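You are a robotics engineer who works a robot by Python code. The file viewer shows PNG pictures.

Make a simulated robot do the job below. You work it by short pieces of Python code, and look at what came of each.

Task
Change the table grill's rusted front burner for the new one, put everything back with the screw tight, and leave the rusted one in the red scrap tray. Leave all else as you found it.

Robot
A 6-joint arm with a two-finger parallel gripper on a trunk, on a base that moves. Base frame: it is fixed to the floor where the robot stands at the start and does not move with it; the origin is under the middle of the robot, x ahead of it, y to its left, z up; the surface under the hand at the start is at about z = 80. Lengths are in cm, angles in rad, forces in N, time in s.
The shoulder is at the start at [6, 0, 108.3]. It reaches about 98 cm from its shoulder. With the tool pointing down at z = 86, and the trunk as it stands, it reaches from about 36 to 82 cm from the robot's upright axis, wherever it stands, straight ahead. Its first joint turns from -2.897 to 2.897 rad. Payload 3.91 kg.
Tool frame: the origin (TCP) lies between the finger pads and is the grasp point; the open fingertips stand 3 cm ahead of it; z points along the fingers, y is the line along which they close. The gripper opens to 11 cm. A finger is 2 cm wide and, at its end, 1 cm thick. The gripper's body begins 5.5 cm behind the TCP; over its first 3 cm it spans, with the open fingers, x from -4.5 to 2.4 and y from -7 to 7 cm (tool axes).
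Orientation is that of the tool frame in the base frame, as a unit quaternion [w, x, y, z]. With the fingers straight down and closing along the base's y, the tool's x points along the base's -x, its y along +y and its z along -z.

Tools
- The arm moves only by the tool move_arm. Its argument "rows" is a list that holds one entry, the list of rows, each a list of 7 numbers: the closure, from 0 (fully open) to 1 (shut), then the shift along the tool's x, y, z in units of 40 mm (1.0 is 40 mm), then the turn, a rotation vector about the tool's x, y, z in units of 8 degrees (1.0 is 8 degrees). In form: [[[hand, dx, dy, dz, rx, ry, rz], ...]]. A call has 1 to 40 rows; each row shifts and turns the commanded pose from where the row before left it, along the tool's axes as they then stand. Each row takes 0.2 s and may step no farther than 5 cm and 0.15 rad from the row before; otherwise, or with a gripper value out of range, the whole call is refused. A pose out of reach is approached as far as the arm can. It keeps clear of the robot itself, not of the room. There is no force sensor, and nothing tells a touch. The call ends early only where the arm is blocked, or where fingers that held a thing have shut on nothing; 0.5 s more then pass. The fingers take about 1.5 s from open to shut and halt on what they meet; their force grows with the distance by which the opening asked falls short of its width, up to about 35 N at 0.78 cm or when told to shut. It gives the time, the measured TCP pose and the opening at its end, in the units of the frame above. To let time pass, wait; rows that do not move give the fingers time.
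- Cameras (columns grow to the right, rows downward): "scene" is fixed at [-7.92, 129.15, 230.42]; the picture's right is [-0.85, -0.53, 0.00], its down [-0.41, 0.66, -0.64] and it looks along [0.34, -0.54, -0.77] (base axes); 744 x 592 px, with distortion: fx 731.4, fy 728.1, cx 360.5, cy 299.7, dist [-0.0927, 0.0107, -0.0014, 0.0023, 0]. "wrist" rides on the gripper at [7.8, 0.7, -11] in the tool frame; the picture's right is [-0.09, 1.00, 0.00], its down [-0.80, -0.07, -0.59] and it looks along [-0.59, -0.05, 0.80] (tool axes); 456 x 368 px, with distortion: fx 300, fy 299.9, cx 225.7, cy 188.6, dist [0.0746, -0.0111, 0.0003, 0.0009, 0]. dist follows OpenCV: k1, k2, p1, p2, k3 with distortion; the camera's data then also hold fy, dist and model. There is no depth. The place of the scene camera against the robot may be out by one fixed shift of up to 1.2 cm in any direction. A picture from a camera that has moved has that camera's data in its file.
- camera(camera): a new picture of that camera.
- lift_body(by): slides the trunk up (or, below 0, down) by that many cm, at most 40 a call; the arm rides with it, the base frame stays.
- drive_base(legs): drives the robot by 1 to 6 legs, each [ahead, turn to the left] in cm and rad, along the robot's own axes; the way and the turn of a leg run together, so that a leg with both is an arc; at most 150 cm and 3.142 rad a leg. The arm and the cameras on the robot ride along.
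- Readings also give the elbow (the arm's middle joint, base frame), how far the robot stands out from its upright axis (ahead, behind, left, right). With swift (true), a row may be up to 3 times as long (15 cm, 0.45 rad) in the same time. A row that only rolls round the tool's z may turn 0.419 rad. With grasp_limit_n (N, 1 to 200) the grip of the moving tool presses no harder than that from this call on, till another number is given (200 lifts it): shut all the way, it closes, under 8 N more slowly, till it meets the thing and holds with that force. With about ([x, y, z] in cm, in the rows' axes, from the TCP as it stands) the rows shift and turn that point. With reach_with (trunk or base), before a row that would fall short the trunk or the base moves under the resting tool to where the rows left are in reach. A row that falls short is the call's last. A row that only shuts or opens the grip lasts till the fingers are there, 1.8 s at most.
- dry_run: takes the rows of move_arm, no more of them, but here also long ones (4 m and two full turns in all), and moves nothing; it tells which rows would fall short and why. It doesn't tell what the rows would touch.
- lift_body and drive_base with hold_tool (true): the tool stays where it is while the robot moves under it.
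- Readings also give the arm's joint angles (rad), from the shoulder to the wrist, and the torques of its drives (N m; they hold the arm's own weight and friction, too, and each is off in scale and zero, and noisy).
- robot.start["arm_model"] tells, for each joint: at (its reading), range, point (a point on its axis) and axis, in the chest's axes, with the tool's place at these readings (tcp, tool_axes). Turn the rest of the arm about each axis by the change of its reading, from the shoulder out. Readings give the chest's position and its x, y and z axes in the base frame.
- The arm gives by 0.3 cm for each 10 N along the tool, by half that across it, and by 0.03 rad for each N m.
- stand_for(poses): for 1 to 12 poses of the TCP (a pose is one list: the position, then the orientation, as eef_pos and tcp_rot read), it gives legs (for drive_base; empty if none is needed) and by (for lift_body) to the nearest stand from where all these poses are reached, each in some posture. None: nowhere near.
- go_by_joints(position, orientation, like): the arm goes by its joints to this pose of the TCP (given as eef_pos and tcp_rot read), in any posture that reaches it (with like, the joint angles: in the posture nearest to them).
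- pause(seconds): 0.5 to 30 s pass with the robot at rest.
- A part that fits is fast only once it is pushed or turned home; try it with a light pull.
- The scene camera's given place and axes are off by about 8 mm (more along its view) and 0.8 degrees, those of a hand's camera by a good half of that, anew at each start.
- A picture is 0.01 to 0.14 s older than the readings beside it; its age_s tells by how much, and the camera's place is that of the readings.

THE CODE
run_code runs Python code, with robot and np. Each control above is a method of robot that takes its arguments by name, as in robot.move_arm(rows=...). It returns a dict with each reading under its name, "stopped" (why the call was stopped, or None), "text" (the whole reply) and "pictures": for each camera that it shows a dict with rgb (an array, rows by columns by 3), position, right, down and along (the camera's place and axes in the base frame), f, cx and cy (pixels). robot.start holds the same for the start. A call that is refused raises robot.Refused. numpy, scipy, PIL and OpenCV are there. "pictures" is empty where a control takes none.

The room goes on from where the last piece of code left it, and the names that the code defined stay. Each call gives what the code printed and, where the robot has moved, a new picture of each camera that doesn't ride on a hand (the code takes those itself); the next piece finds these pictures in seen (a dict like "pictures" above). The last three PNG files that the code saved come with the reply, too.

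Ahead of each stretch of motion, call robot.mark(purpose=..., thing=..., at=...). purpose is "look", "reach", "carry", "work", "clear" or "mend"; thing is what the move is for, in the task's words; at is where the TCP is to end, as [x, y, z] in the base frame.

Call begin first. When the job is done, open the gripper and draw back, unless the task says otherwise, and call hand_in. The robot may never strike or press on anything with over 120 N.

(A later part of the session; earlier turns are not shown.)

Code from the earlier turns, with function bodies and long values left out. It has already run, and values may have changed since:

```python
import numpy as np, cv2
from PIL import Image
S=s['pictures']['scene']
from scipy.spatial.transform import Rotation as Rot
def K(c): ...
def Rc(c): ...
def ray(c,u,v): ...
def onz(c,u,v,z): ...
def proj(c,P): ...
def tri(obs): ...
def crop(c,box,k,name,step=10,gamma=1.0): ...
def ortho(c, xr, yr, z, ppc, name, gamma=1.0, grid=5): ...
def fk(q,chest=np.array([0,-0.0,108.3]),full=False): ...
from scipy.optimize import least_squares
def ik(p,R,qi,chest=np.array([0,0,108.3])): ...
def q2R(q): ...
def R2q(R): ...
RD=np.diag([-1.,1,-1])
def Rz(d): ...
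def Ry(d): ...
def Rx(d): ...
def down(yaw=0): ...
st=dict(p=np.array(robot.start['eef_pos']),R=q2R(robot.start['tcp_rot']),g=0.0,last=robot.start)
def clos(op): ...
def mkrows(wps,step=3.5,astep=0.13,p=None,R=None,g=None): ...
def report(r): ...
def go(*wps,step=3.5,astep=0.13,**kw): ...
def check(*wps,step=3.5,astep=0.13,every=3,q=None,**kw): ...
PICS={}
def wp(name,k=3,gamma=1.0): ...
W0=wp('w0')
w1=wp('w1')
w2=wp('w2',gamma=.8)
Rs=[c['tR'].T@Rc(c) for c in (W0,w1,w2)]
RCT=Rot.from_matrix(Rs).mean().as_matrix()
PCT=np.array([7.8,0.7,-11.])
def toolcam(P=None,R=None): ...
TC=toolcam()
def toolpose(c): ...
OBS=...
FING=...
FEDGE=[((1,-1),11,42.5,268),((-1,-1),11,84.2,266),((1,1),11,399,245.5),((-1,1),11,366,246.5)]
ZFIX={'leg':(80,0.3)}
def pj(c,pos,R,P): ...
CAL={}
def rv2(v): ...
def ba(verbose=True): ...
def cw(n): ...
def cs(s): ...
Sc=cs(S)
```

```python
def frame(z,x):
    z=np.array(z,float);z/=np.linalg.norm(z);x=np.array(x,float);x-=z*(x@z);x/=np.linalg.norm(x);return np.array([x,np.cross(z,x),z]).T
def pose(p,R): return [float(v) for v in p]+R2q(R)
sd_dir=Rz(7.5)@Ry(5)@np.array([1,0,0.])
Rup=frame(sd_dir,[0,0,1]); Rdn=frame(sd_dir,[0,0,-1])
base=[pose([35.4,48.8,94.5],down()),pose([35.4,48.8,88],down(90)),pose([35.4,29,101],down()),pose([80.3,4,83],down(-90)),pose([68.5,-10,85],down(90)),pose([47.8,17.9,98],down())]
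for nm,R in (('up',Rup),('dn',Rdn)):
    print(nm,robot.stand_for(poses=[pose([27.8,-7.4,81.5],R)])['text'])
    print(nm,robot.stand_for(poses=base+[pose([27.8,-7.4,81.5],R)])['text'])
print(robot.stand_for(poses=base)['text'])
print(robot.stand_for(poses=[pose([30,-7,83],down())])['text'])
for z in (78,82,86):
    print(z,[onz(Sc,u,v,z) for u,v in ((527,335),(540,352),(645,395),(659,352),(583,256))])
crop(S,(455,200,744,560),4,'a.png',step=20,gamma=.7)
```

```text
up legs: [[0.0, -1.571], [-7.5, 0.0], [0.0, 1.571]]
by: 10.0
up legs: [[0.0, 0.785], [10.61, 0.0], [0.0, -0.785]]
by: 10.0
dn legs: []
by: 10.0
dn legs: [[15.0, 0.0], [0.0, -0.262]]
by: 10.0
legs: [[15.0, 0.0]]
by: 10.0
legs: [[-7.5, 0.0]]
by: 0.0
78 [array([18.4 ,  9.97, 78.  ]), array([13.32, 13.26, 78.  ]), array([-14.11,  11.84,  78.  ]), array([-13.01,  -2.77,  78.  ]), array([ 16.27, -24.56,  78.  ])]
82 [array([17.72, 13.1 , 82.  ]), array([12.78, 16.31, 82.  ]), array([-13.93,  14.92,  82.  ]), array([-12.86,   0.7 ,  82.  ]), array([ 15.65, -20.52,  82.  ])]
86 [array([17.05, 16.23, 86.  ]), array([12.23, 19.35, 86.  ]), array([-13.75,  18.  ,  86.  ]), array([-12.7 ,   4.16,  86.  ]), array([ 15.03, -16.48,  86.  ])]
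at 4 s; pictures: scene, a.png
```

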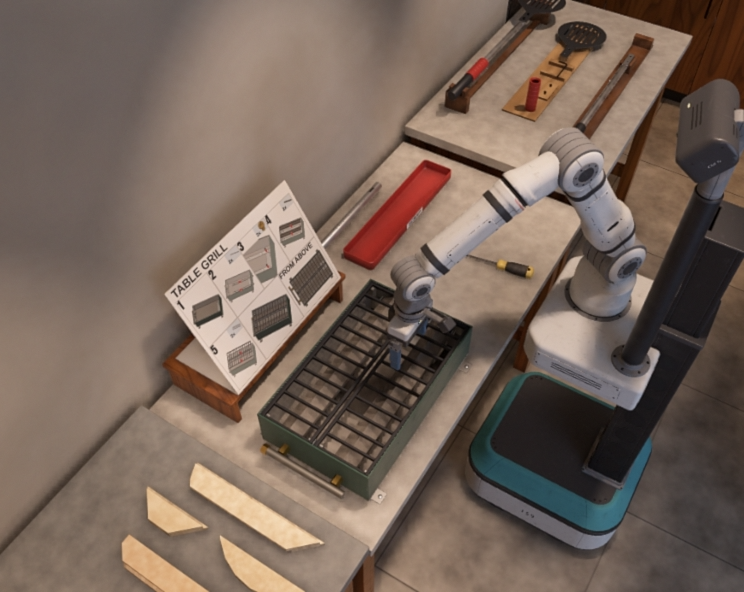

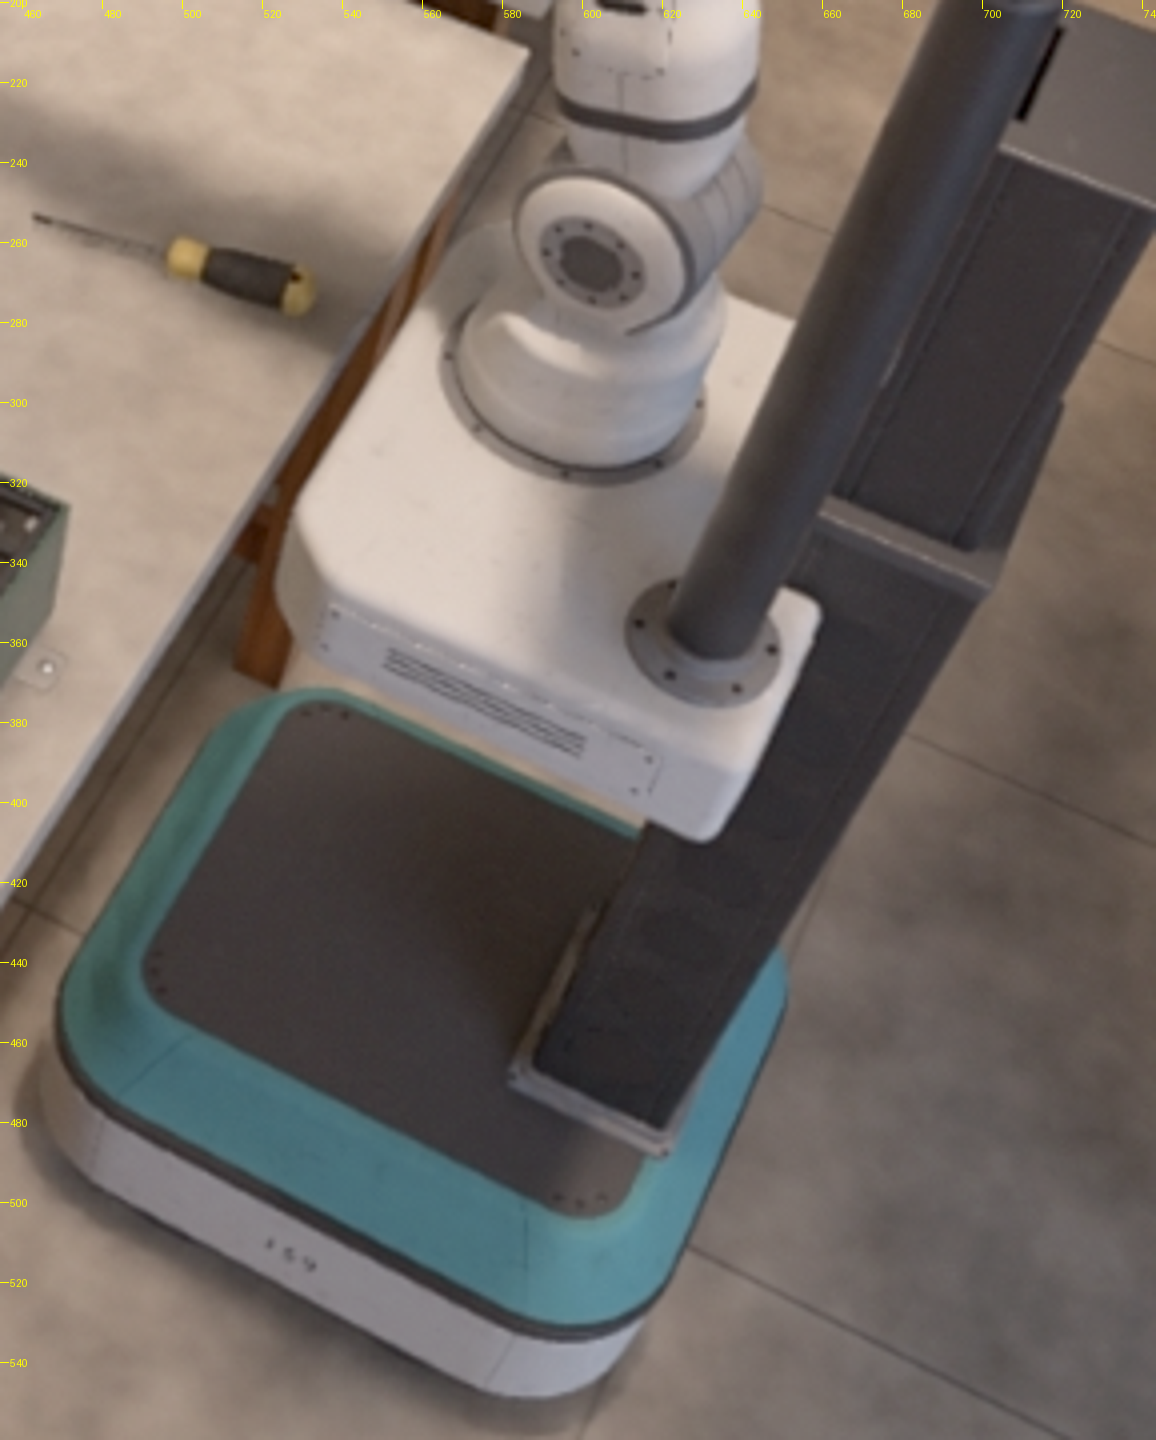

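```python
for ch in ([1.2,20.5,108.3],[1.2,20.5,100]):
    ch=np.array(ch); print(ch)
    for nm,p,R,qi in (('grate',[35.4,48.8,94.5],down(),None),('tent',[35.4,48.8,90.5],down(90),None),('burner',[35.4,48.8,87],down(90),None),('screw',[35.4,29,101],down(),None),('screwfing',[35.4,29,87],down(),None),('new',[80.3,4,83],down(-90),None),('tray',[68.5,-10,85],down(90),None),('sd',[27.8,-7.4,81.5],Rup,[1.5,1.3,0,2.2,-1.5,1.5,2]),('sd2',[27.8,-7.4,81.5],Rup,[1.5,1.3,0,2.2,1.5,1.5,2]),('sdpre',[20,-8.4,84],Rup,[1.5,1.3,0,2.2,1.5,1.5,2]),('sddn',[27.8,-7.4,81.5],Rdn,[1.5,1.3,0,2.2,1.5,1.5,-1])):
        q,e=ik(np.array(p),R,[0,.3,0,1.9,0,1,0] if qi is None else qi,ch); print(nm,q,round(e,2),fk(q,ch,True)[2][3])
print([onz(Sc,u,v,0) for u,v in ((743,400),(743,500),(743,591),(600,591))])
```

```text
[  1.2  20.5 108.3]
grate [-0.79  0.35  0.    2.24  0.    0.55  0.79] 0.0 [ 19.45  32.81 144.55]
tent [-0.79  0.45  0.    2.25  0.    0.44 -0.78] 0.0 [ 21.76  35.13 142.78]
burner [-0.79  0.53  0.    2.25  0.    0.36 -0.78] 0.0 [ 23.81  37.18 140.87]
screw [-0.29 -0.    0.    2.48  0.    0.66  0.29] 0.0 [ 10.74  21.57 148.32]
screwfing [-0.29  0.42  0.    2.56  0.    0.17  0.29] 0.0 [ 25.99  26.17 143.37]
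new [ 0.22  1.31  0.    0.68 -0.    1.15  1.35] 0.0 [ 45.82  11.78 115.07]
tray [ 0.46  1.06  0.    1.16 -0.    0.92 -2.03] 0.0 [ 40.01   4.17 124.76]
sd [ 1.56  1.19  0.    2.27  1.49  1.45 -0.32] 0.0 [  7.65 -18.06 119.6 ]
sd2 [ 1.56  1.19  0.    2.27  1.49  1.45 -0.32] 0.0 [  7.65 -18.06 119.6 ]
sdpre [ 1.8   1.11  0.    2.27  1.24  1.4  -0.23] 0.0 [ -1.42 -16.05 122.62]
sddn [ 1.54  1.09  0.    2.13  1.35  1.41 -3.  ] 9.07 [  8.23 -16.68 123.5 ]
[  1.2  20.5 100. ]
grate [-0.79  0.19  0.    2.17  0.    0.78  0.79] 0.0 [ 15.11  28.45 138.6 ]
tent [-0.79  0.26  0.    2.21  0.    0.67 -0.78] 0.0 [ 17.09  30.44 137.67]
burner [-0.79  0.34  0.    2.23  0.    0.57 -0.78] 0.0 [ 19.    32.35 136.55]
screw [-0.29 -0.16  0.    2.36  0.    0.95  0.29] 0.0 [  4.57  19.71 140.1 ]
screwfing [-0.29  0.15  0.    2.53  0.    0.46  0.29] 0.0 [ 16.48  23.3  139.01]
new [ 0.22  1.19  0.    0.69 -0.    1.26  1.35] 0.0 [ 44.82  12.   111.25]
tray [ 0.46  0.94  0.    1.15 -0.    1.05 -2.03] 0.0 [ 38.07   5.14 120.62]
sd [ 1.56  0.95  0.    2.41  1.47  1.46 -0.21] 0.0 [  7.6  -14.22 120.24]
sd2 [ 1.56  0.95  0.    2.41  1.47  1.46 -0.21] 0.0 [  7.6  -14.22 120.24]
sdpre [ 1.8   0.87  0.    2.39  1.22  1.44 -0.11] 0.0 [ -0.37 -11.6  122.97]
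sddn [ 1.55  0.84  0.    2.32  1.38  1.42 -3.  ] 6.68 [  8.   -11.79 123.92]
[array([-50.36, -65.25,   0.  ]), array([-60.68, -24.67,   0.  ]), array([-68.97,   6.51,   0.  ]), array([-29.58,  29.39,   0.  ])]
at 4 s; pictures: none, as the robot has not moved
```

```python
robot.mark(purpose='reach',thing='front grate',at=[35.4,48.8,94.3])
r=robot.drive_base(legs=[[-13.3,-0.785],[-13.3,0.785],[14.1,0.785],[14.1,-0.785]],hold_tool=True)
print(r['text']); report(r)
w3=wp('w3',gamma=.8)
```

```text
t: 30.9
eef_pos: [34.99, 44.6, 104.15]
tcp_rot: [0.001, 0.004, 1.0, 0.0]
opening: 10.02
joint angles: [-0.7, 0.12, 0.0, 2.213, -0.005, 0.806, 0.74]
joint torques: [0.94, -11.84, -0.74, -5.62, 0.24, 0.02, 0.04]
elbow: [13.03, 25.17, 147.45]
trunk travel left (down, up): [-50.8, 10.2]
robot x, y, heading: [0.9, 19.2, 0.027]
stands out: [41.0, 26.0, 31.0, 26.3]
chest position: [0.6, 19.14, 108.18]
chest axes: [[0.9996, 0.028, 0.0], [-0.028, 0.9996, 0.0], [0.0, 0.0, 1.0]]
t 30.9 pos [ 34.99  44.6  104.15] err [-0.01 -0.4   0.15] roterr [ 0.   -0.11 -0.46] open 10.02 stopped None
   q [-0.7, 0.12, 0.0, 2.213, -0.005, 0.806, 0.74] tau [0.94, -11.84, -0.74, -5.62, 0.24, 0.02, 0.04] chest [0.6, 19.14, 108.18]
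at 31 s; pictures: scene, w3.png
```

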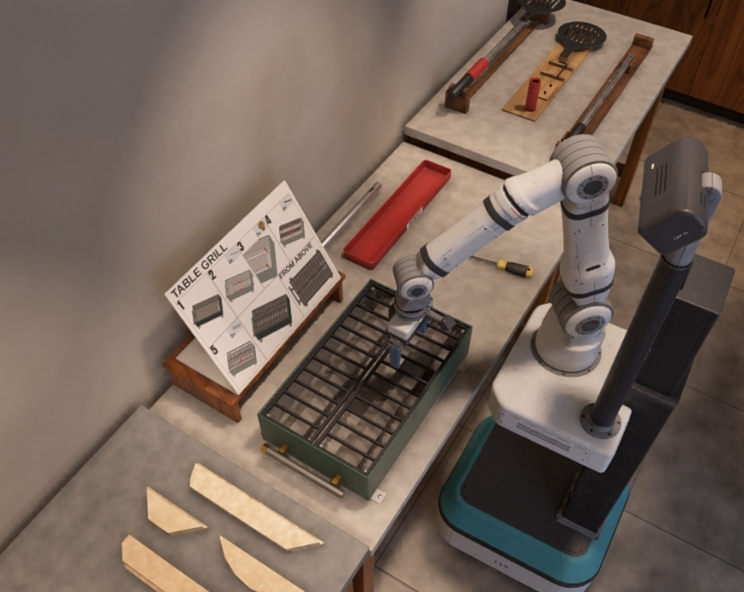

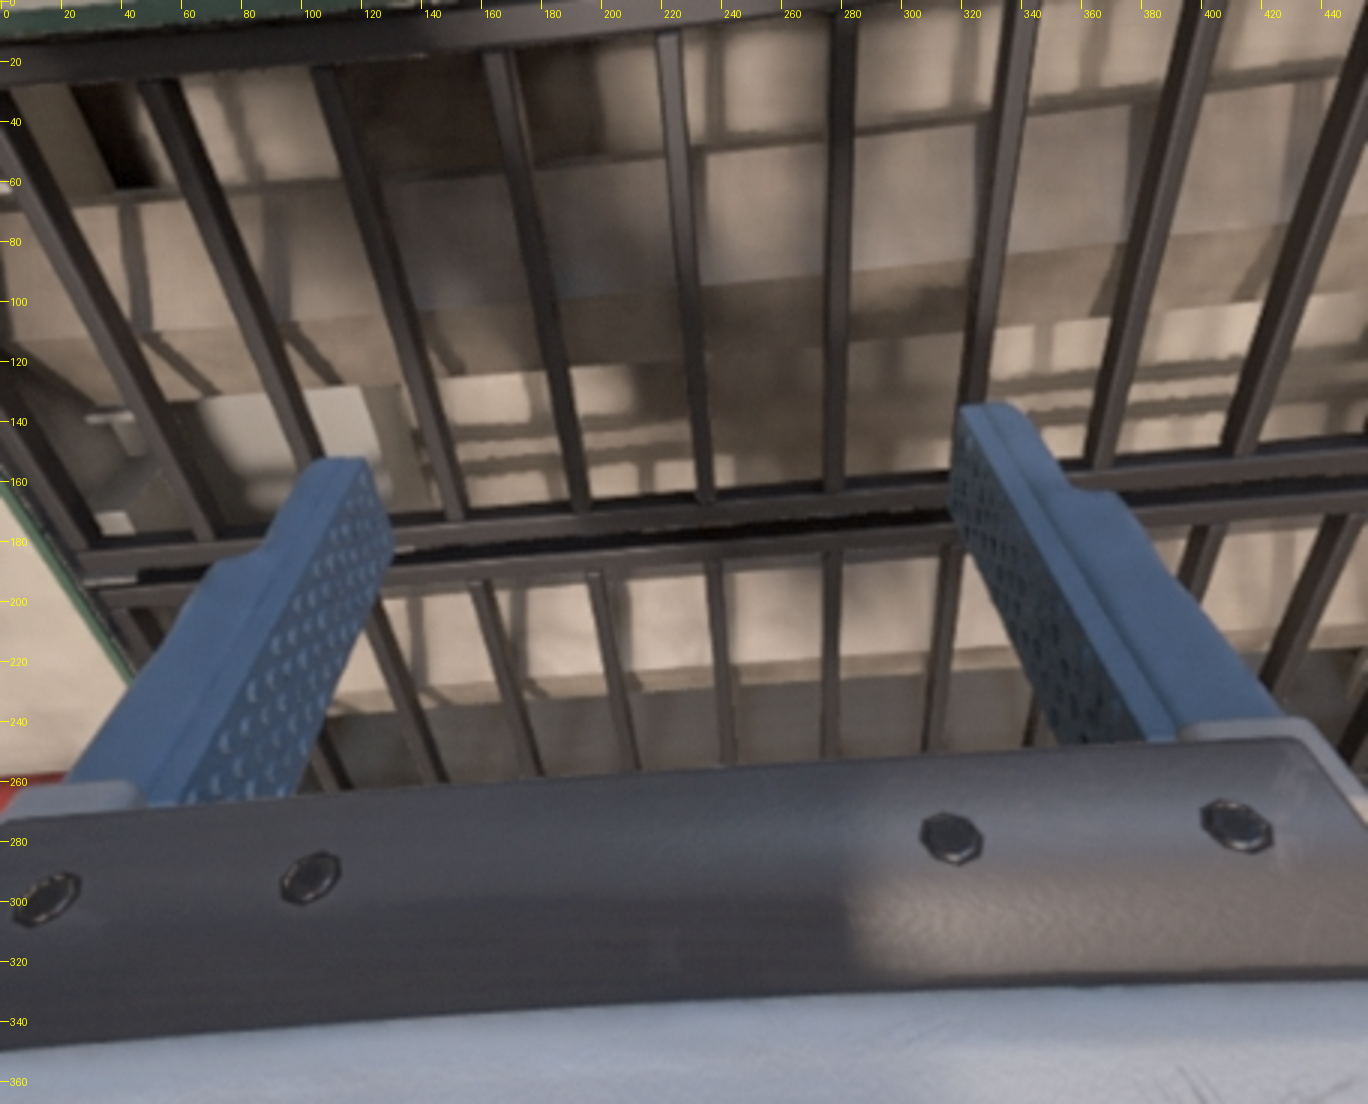

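```python
a=ortho(cw('w2'),(26,46),(22,64),92.5,32,None,gamma=.7,grid=2); b=ortho(cw('w3'),(26,46),(22,64),92.5,32,None,gamma=.7,grid=2)
Image.fromarray(np.vstack([np.array(a),np.array(b)])).save('o.png')
print(cw('w3')['ep'],np.degrees(Rot.from_matrix(cw('w3')['eR']@RD.T).as_rotvec()))
r=robot.dry_run(rows=[[[st['g'],0,0,0,0,0,0]]]); print({k:v for k,v in r.items() if k!='pictures'})
```

```text
[ 35.03  44.59 104.2 ] [-0.08 -0.14 -0.51]
{'stopped': None, 'text': 'every row is in reach', 'every row is in reach': ''}
at 31 s; pictures: scene, o.png
```

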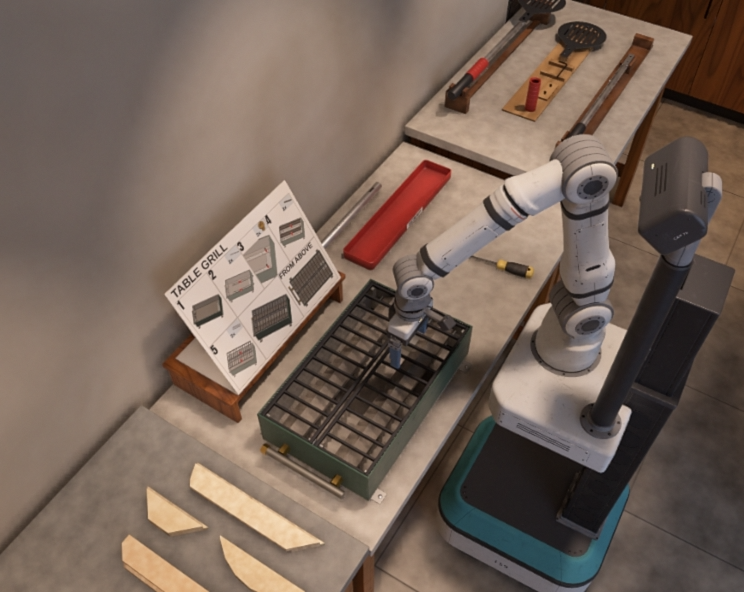

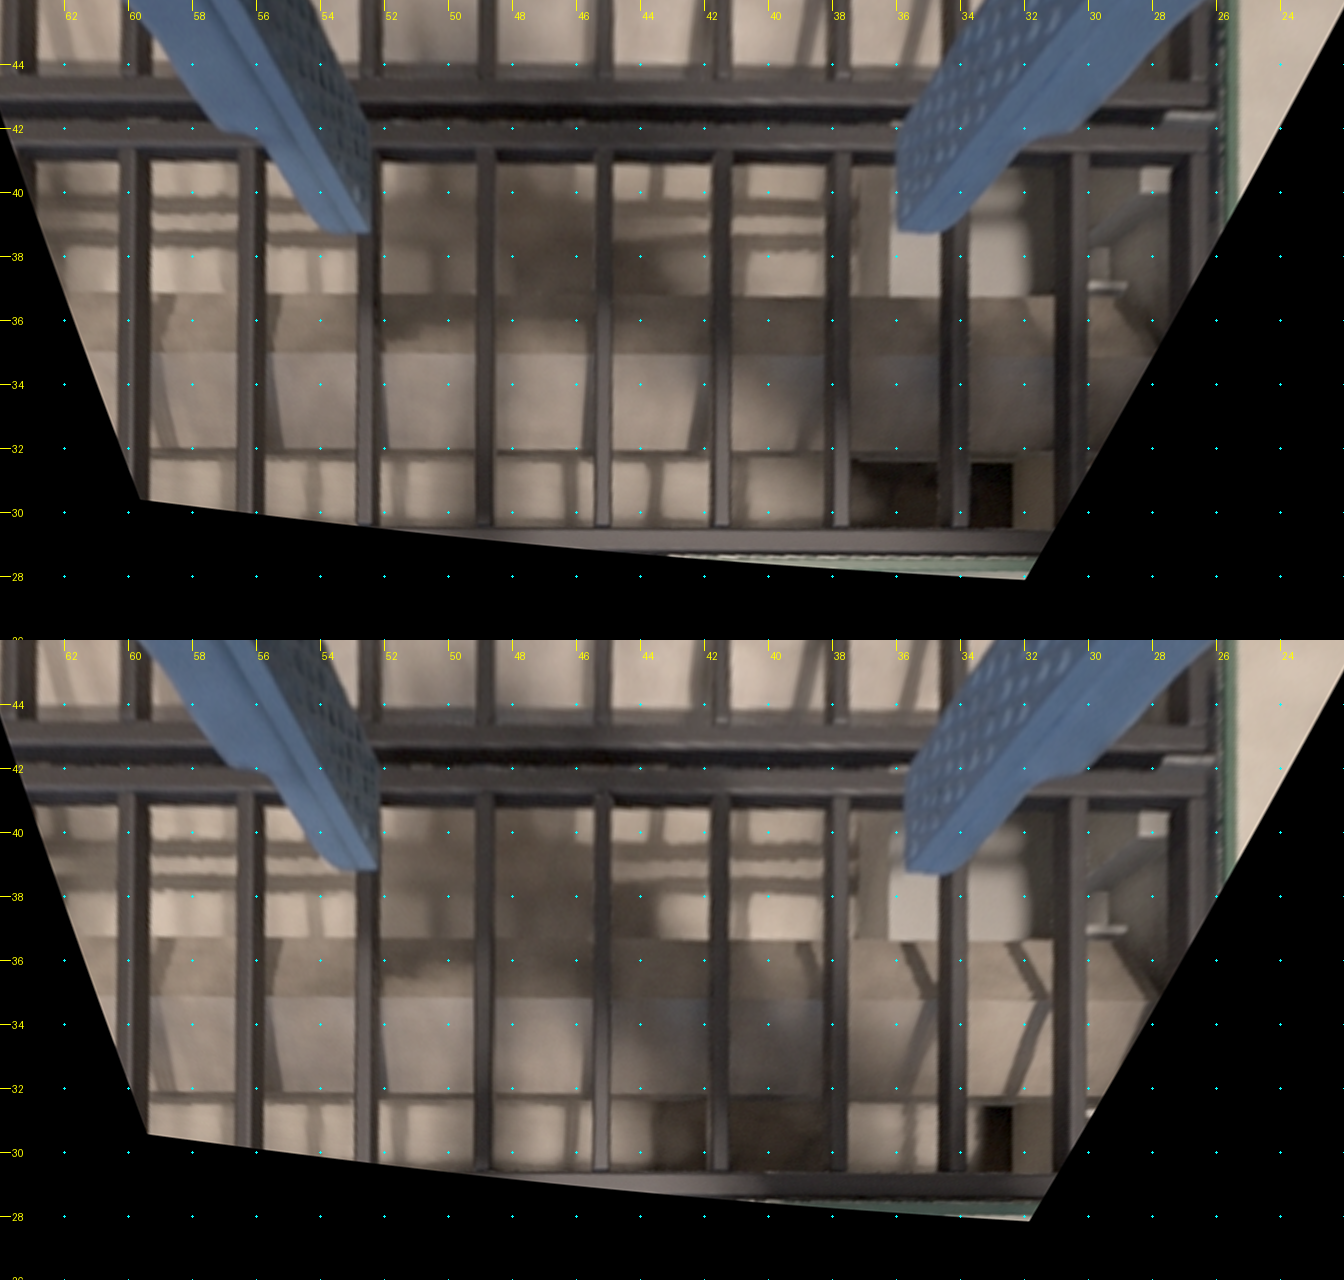

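```python
def mkrows(wps,step=3.5,astep=0.13,p=None,R=None,g=None):
    p=st['p'].copy() if p is None else np.array(p,float); R=st['R'].copy() if R is None else R; g=st['g'] if g is None else g
    rows=[];poses=[]
    for k,w_ in enumerate(wps):
        p1=p if w_.get('p') is None else np.array(w_['p'],float); R1=w_.get('R',R); g1=w_.get('g',g)
        rv=Rot.from_matrix(R.T@R1).as_rotvec()
        if 'spin' in w_: rv=R.T@np.array([0,0,np.radians(w_['spin'])])
        L=max(np.linalg.norm(p1-p)/w_.get('step',step),np.linalg.norm(rv)/w_.get('astep',astep))
        if L<1e-6: wt=np.ones(w_.get('n',1))
        else:
            pre=[.35,.7] if w_.get('ein',k==0) else []; post=[.65,.3] if w_.get('eout',k==len(wps)-1) else []
            if L<1: pre=pre[1:]; post=post[1:] if pre else post
            m=max(int(np.ceil(L-sum(pre)-sum(post)-1e-6)),w_.get('n',1)-len(pre)-len(post),0)
            wt=np.array(pre+[1]*m+post,float)
        fr=np.cumsum(wt)/wt.sum(); pa,Ra,ga=p.copy(),R.copy(),g
        for s_ in fr:
            pn=pa+(p1-pa)*s_; Rn=Ra@Rot.from_rotvec(rv*s_).as_matrix(); gn=ga+(g1-ga)*s_ if w_.get('ramp') else g1
            rows.append([float(gn)]+[float(v) for v in R.T@(pn-p)/4]+[float(v) for v in np.degrees(Rot.from_matrix(R.T@Rn).as_rotvec())/8])
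            p,R,g=pn,Rn,gn; poses.append((p,R,g))
    return rows,poses
c=cw('w3'); st['p']=c['ep'].copy(); st['R']=c['eR'].copy()
go(dict(p=[35.35,48.85,97.3],R=down()),step=2.5)
w4=wp('w4',gamma=.8); c=cw('w4'); print(c['ep'],np.degrees(Rot.from_matrix(c['eR']@RD.T).as_rotvec()))
ortho(c,(26,46),(32,66),92.5,40,'o.png',gamma=.7,grid=2)
```

```text
t 32.6 pos [35.38 48.91 97.13] err [ 0.03  0.06 -0.17] roterr [-0.23 -0.11 -0.11] open 10.02 stopped None
   q [-0.775, 0.318, 0.0, 2.183, -0.005, 0.642, 0.808] tau [0.19, -15.13, -0.35, -4.3, 0.33, 0.02, 0.02] chest [0.62, 19.15, 108.18]
[35.4  48.94 97.2 ] [-0.24 -0.16 -0.13]
at 33 s; pictures: scene, w4.png, o.png
```

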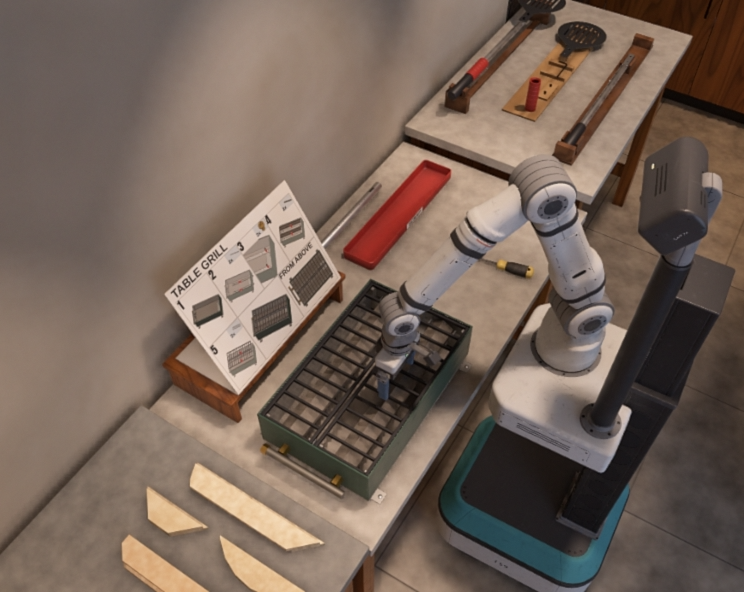

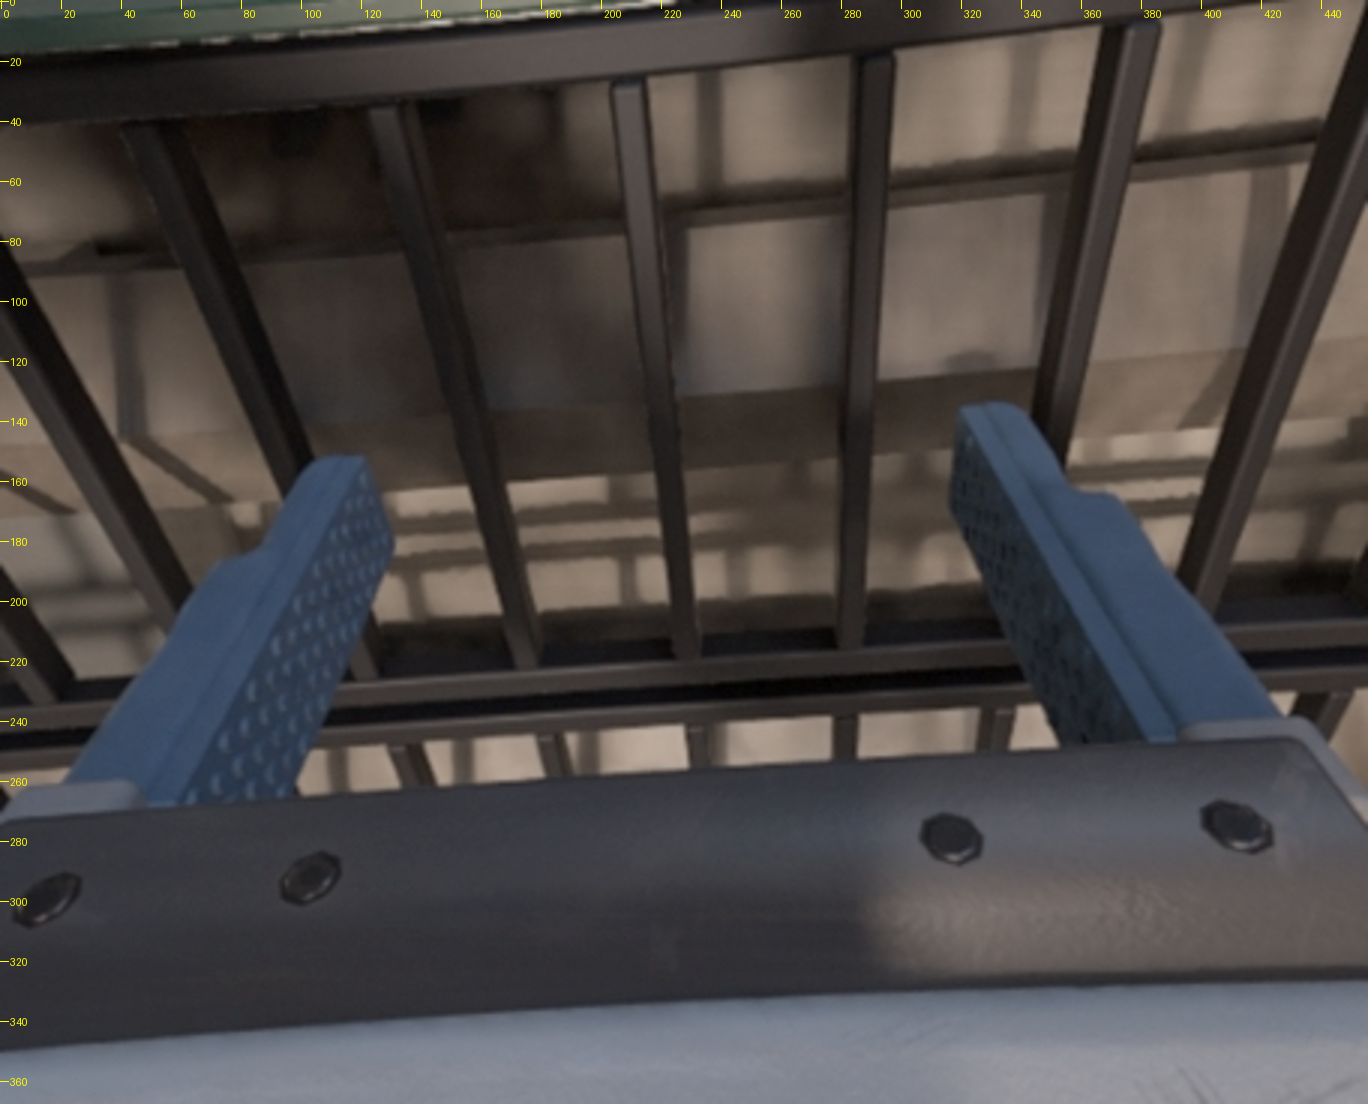

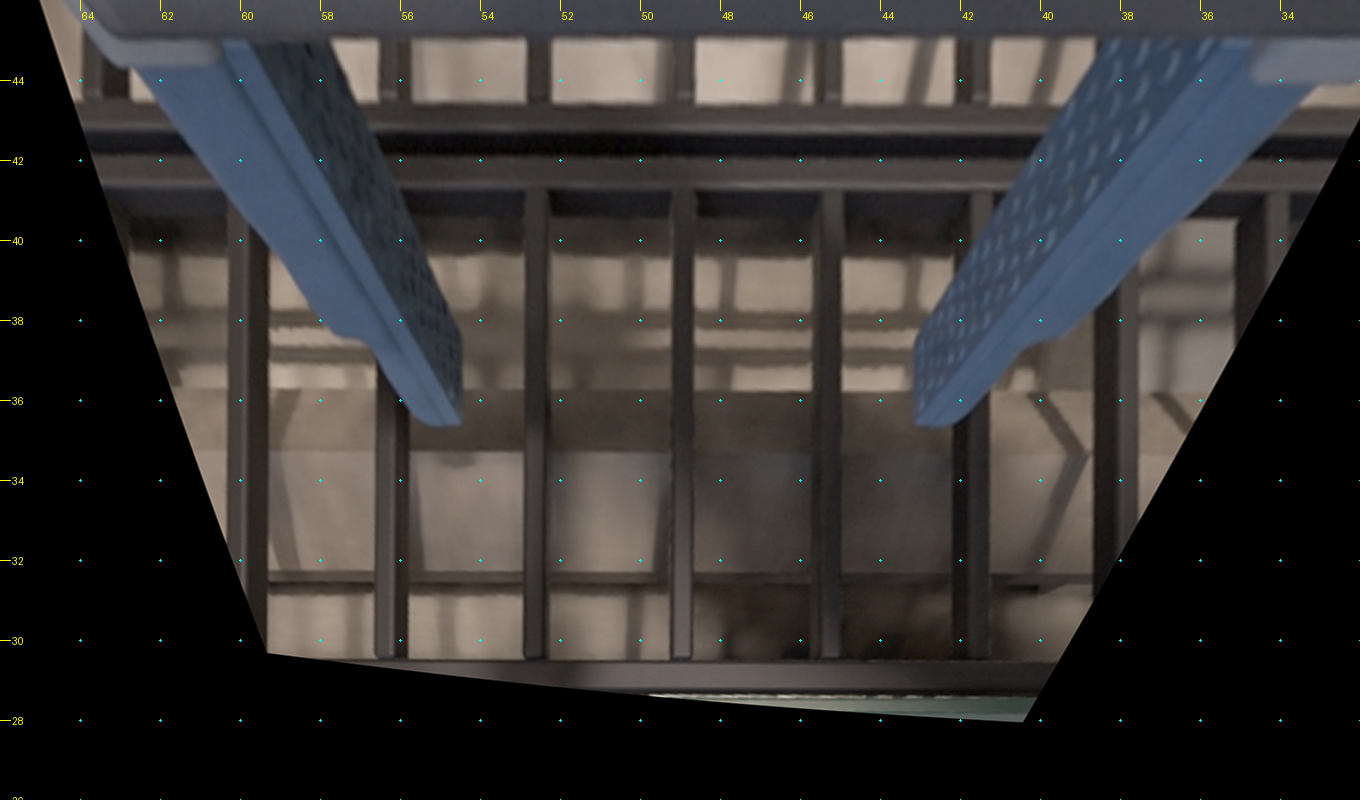

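```python
st['R']=rv2([-0.15,-0.1,-0.1])@st['R']
go(dict(p=[35.35,48.88,94.5],R=down(),g=clos(9.4),eout=True),dict(g=1.0),step=1.5)
GR_POSE=(st['p'].copy(),st['R'].copy(),st['last'])
w5=wp('w5',gamma=.8)
robot.mark(purpose='carry',thing='front grate',at=[50.5,48.9,95.4])
go(dict(p=[35.35,48.88,97.5]),step=1.2)
w6=wp('w6',gamma=.8)
```

```text
t 34.9 pos [35.52 48.95 94.51] err [0.17 0.07 0.01] roterr [0.11 0.23 0.  ] open 8.1 stopped None
   q [-0.77, 0.375, 0.0, 2.199, 0.007, 0.569, 0.794] tau [0.65, -16.35, -0.63, -5.49, -0.08, -0.06, 0.16] chest [0.61, 19.15, 108.17]
t 36.2 pos [35.4  48.98 97.43] err [ 0.05  0.1  -0.07] roterr [0.23 0.23 0.  ] open 8.1 stopped None
   q [-0.768, 0.311, 0.0, 2.182, 0.007, 0.649, 0.794] tau [0.89, -19.37, -0.36, -7.73, 0.27, -0.04, -0.06] chest [0.64, 19.17, 108.17]
at 36 s; pictures: scene, w5.png, w6.png
```

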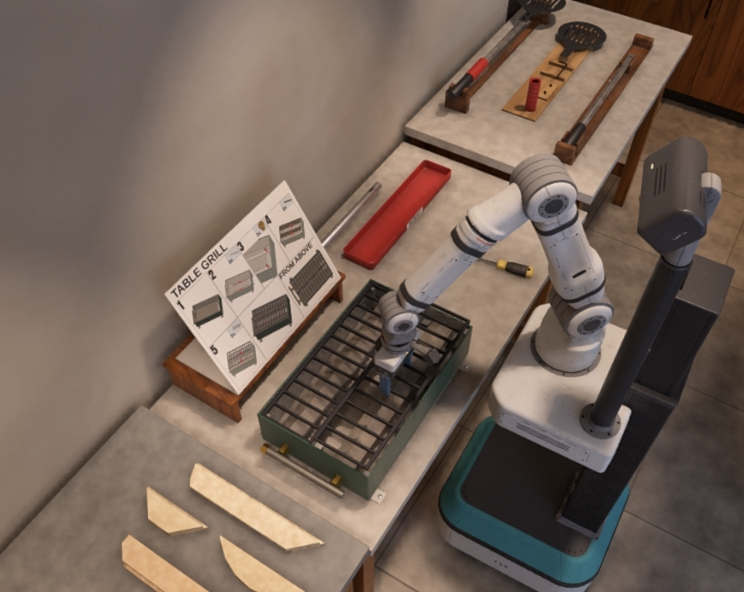

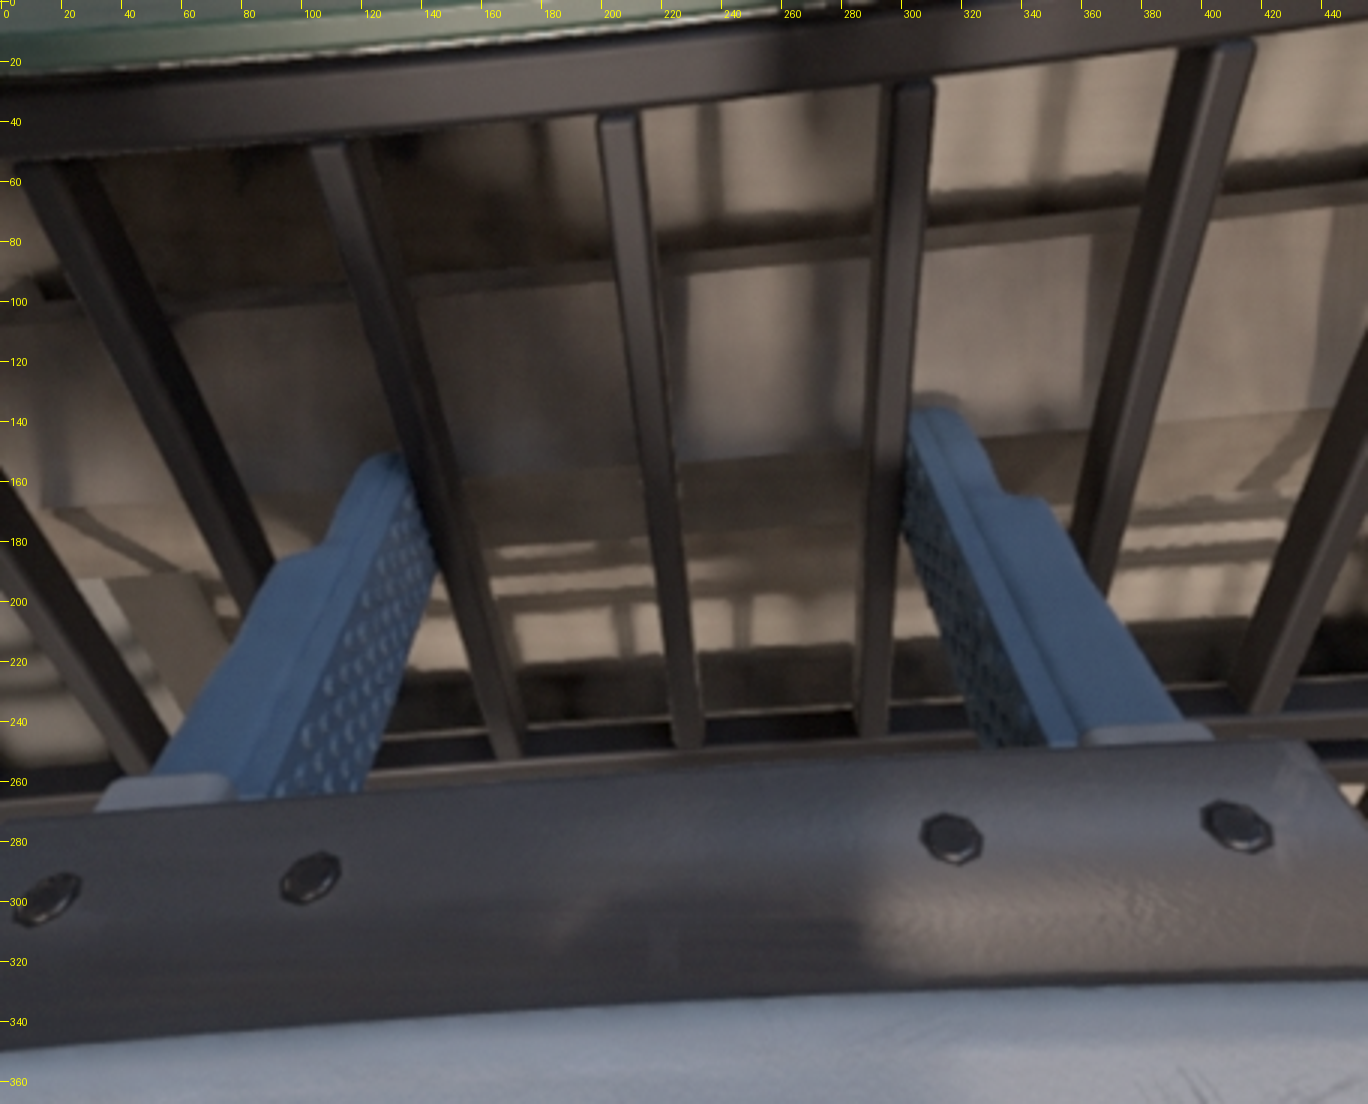

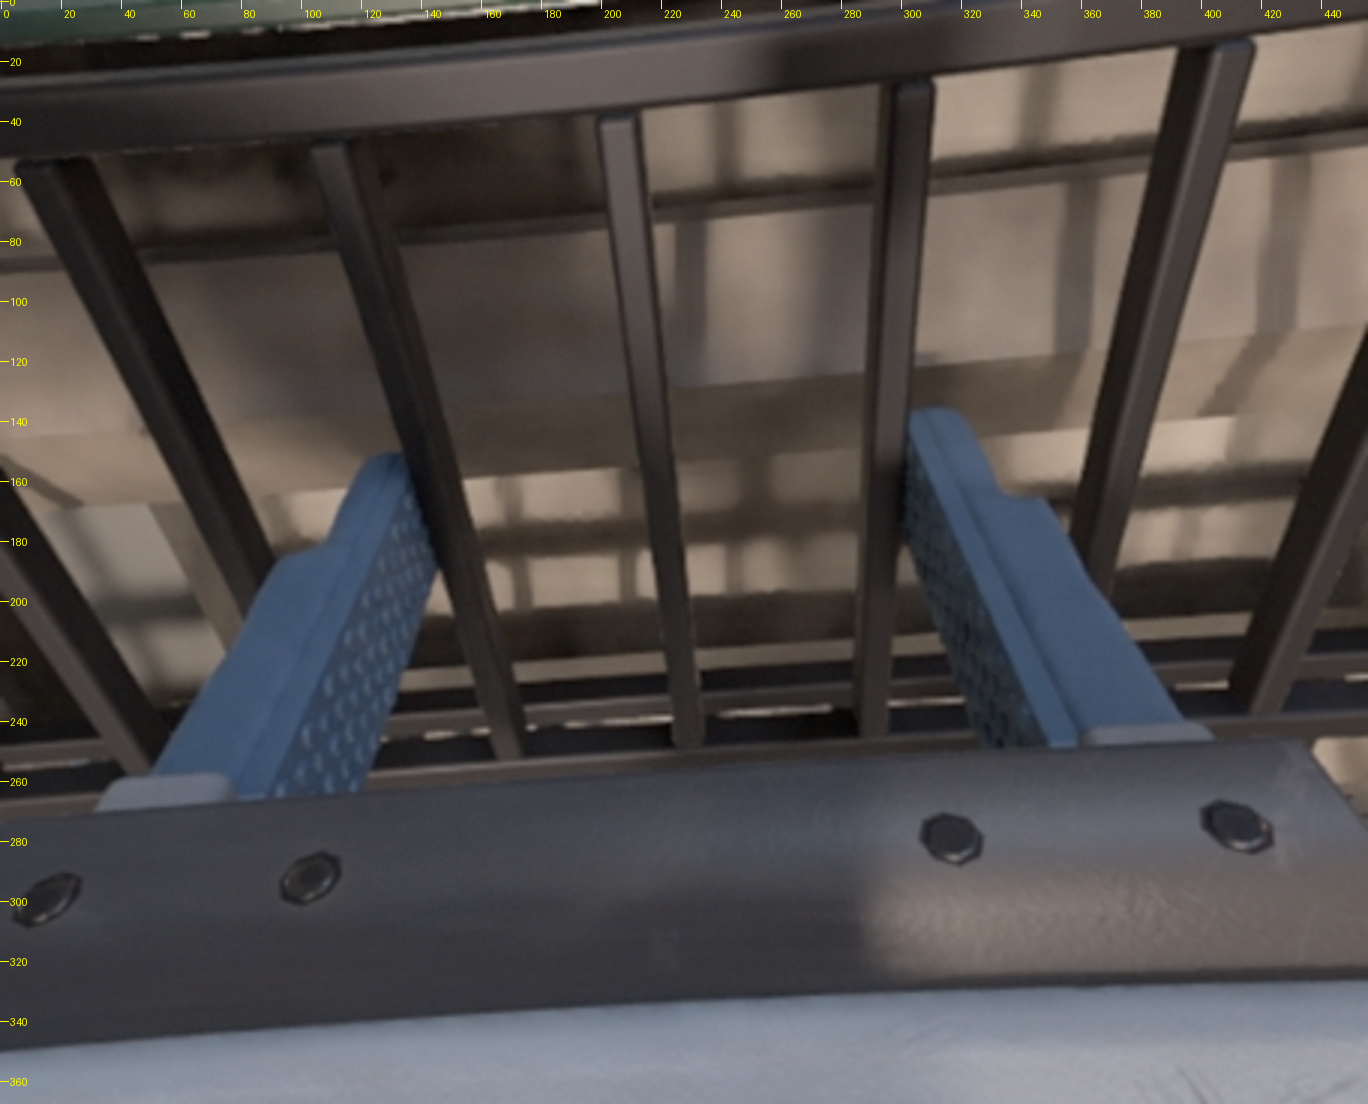

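```python
st['R']=rv2([0.12,0.1,0.0])@st['R']
go(dict(p=[50.55,48.88,97.5],R=down(),eout=True),dict(p=[50.55,48.88,95.35],step=.8))
GR_PARK=(st['p'].copy(),st['R'].copy(),st['last'])
w7=wp('w7',gamma=.8)
robot.mark(purpose='clear',thing='front grate',at=[50.55,48.88,99.5])
go(dict(g=clos(9.6)),dict(p=[50.55,48.88,100],ein=True),step=2.5)
w8=wp('w8',gamma=.8)
```

```text
t 38.5 pos [50.72 48.87 95.77] err [ 0.17 -0.01  0.42] roterr [ 0.23 -0.57 -0.  ] open 8.1 stopped None
   q [-0.564, 0.557, 0.0, 1.819, -0.007, 0.756, 0.595] tau [-0.57, -20.05, -0.49, -6.07, 0.66, 0.05, 0.13] chest [0.63, 19.13, 108.19]
t 40.3 pos [ 50.62  48.87 100.08] err [ 0.07 -0.01  0.08] roterr [-0.   -0.11 -0.  ] open 9.55 stopped None
   q [-0.564, 0.494, 0.0, 1.782, -0.003, 0.866, 0.593] tau [0.53, -19.05, -0.35, -6.2, 0.12, 0.11, 0.06] chest [0.59, 19.14, 108.17]
at 40 s; pictures: scene, w7.png, w8.png
```

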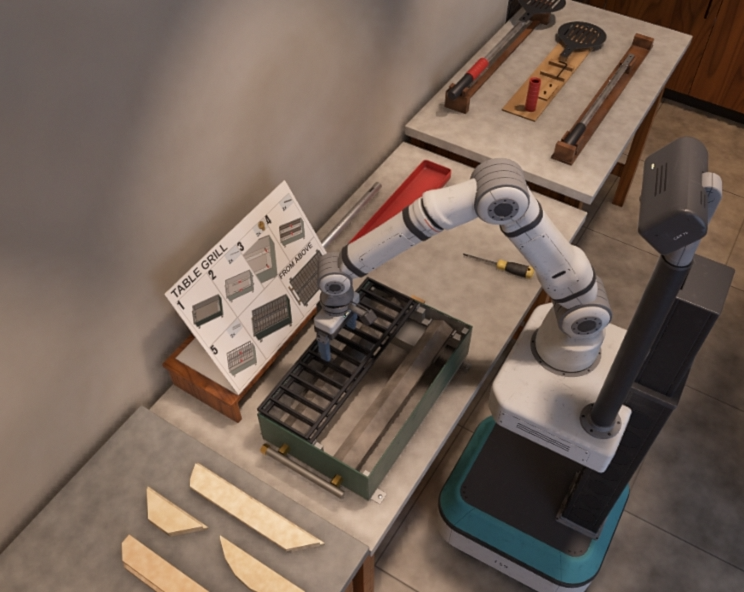

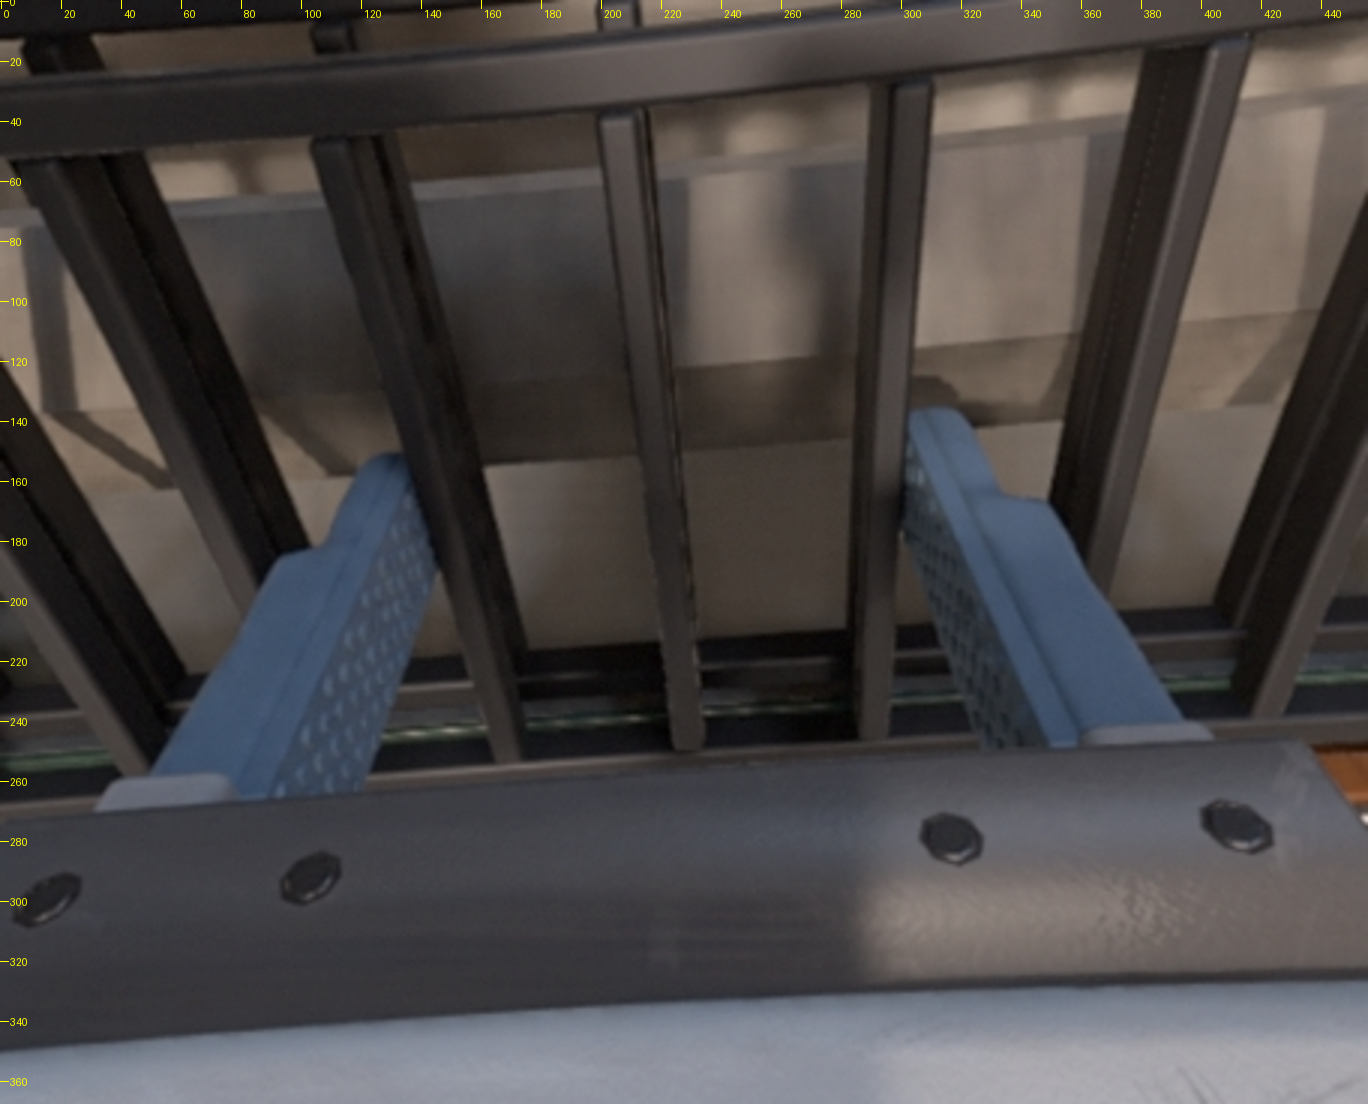

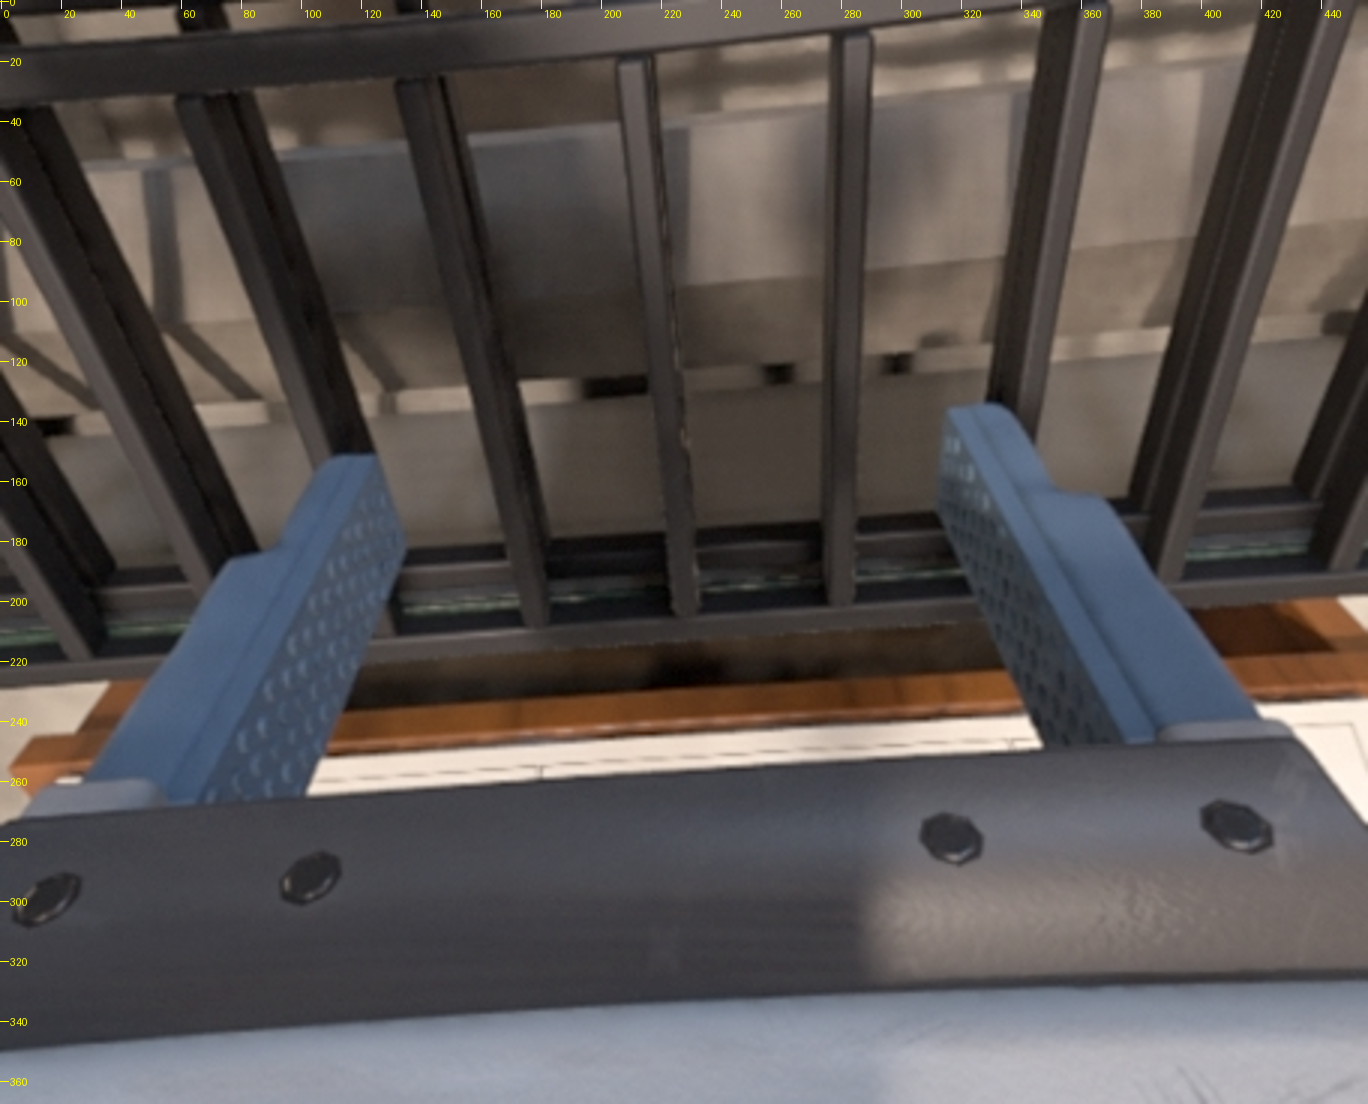

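```python
robot.mark(purpose='reach',thing='front heat tent',at=[35.4,48.9,90.6])
go(dict(p=[35.4,48.9,101],R=down(-90),g=clos(8.2)),astep=.145)
w9=wp('w9',gamma=.8); c=cw('w9'); print(c['ep'],np.degrees(Rot.from_matrix(c['eR']@st['R'].T).as_rotvec()))
def line_y(obs):
    # a line along y: solve x,z
    A=[];b=[]
    for n,u,v in obs:
        c=cw(n) if isinstance(n,str) else n; d=ray(c,u,v); nn=np.array([d[2],-d[0]]); nn/=np.linalg.norm(nn); A.append(nn); b.append(nn@c['position'][[0,2]])
    s=np.linalg.lstsq(np.array(A),np.array(b),rcond=None)[0]; return s,np.array(A)@s-np.array(b)
ortho(c,(24,48),(28,58),88.6,40,'o.png',gamma=.7,grid=2)
s=robot.camera(camera='scene')['pictures']['scene']; crop(seen['scene'],(290,285,485,510),6,'g.png',gamma=.65)
```

```text
t 43.4 pos [ 35.48  48.77 100.91] err [ 0.08 -0.13 -0.09] roterr [ 0.16 -0.32  0.32] open 8.13 stopped None
   q [-0.77, 0.243, 0.0, 2.155, -0.003, 0.738, 2.365] tau [0.87, -13.69, -0.41, -4.96, 0.26, 0.06, -0.02] chest [0.62, 19.15, 108.17]
[ 35.5   48.78 100.97] [ 0.06 -0.27  0.3 ]
at 43 s; pictures: scene, w9.png, o.png, g.png
```

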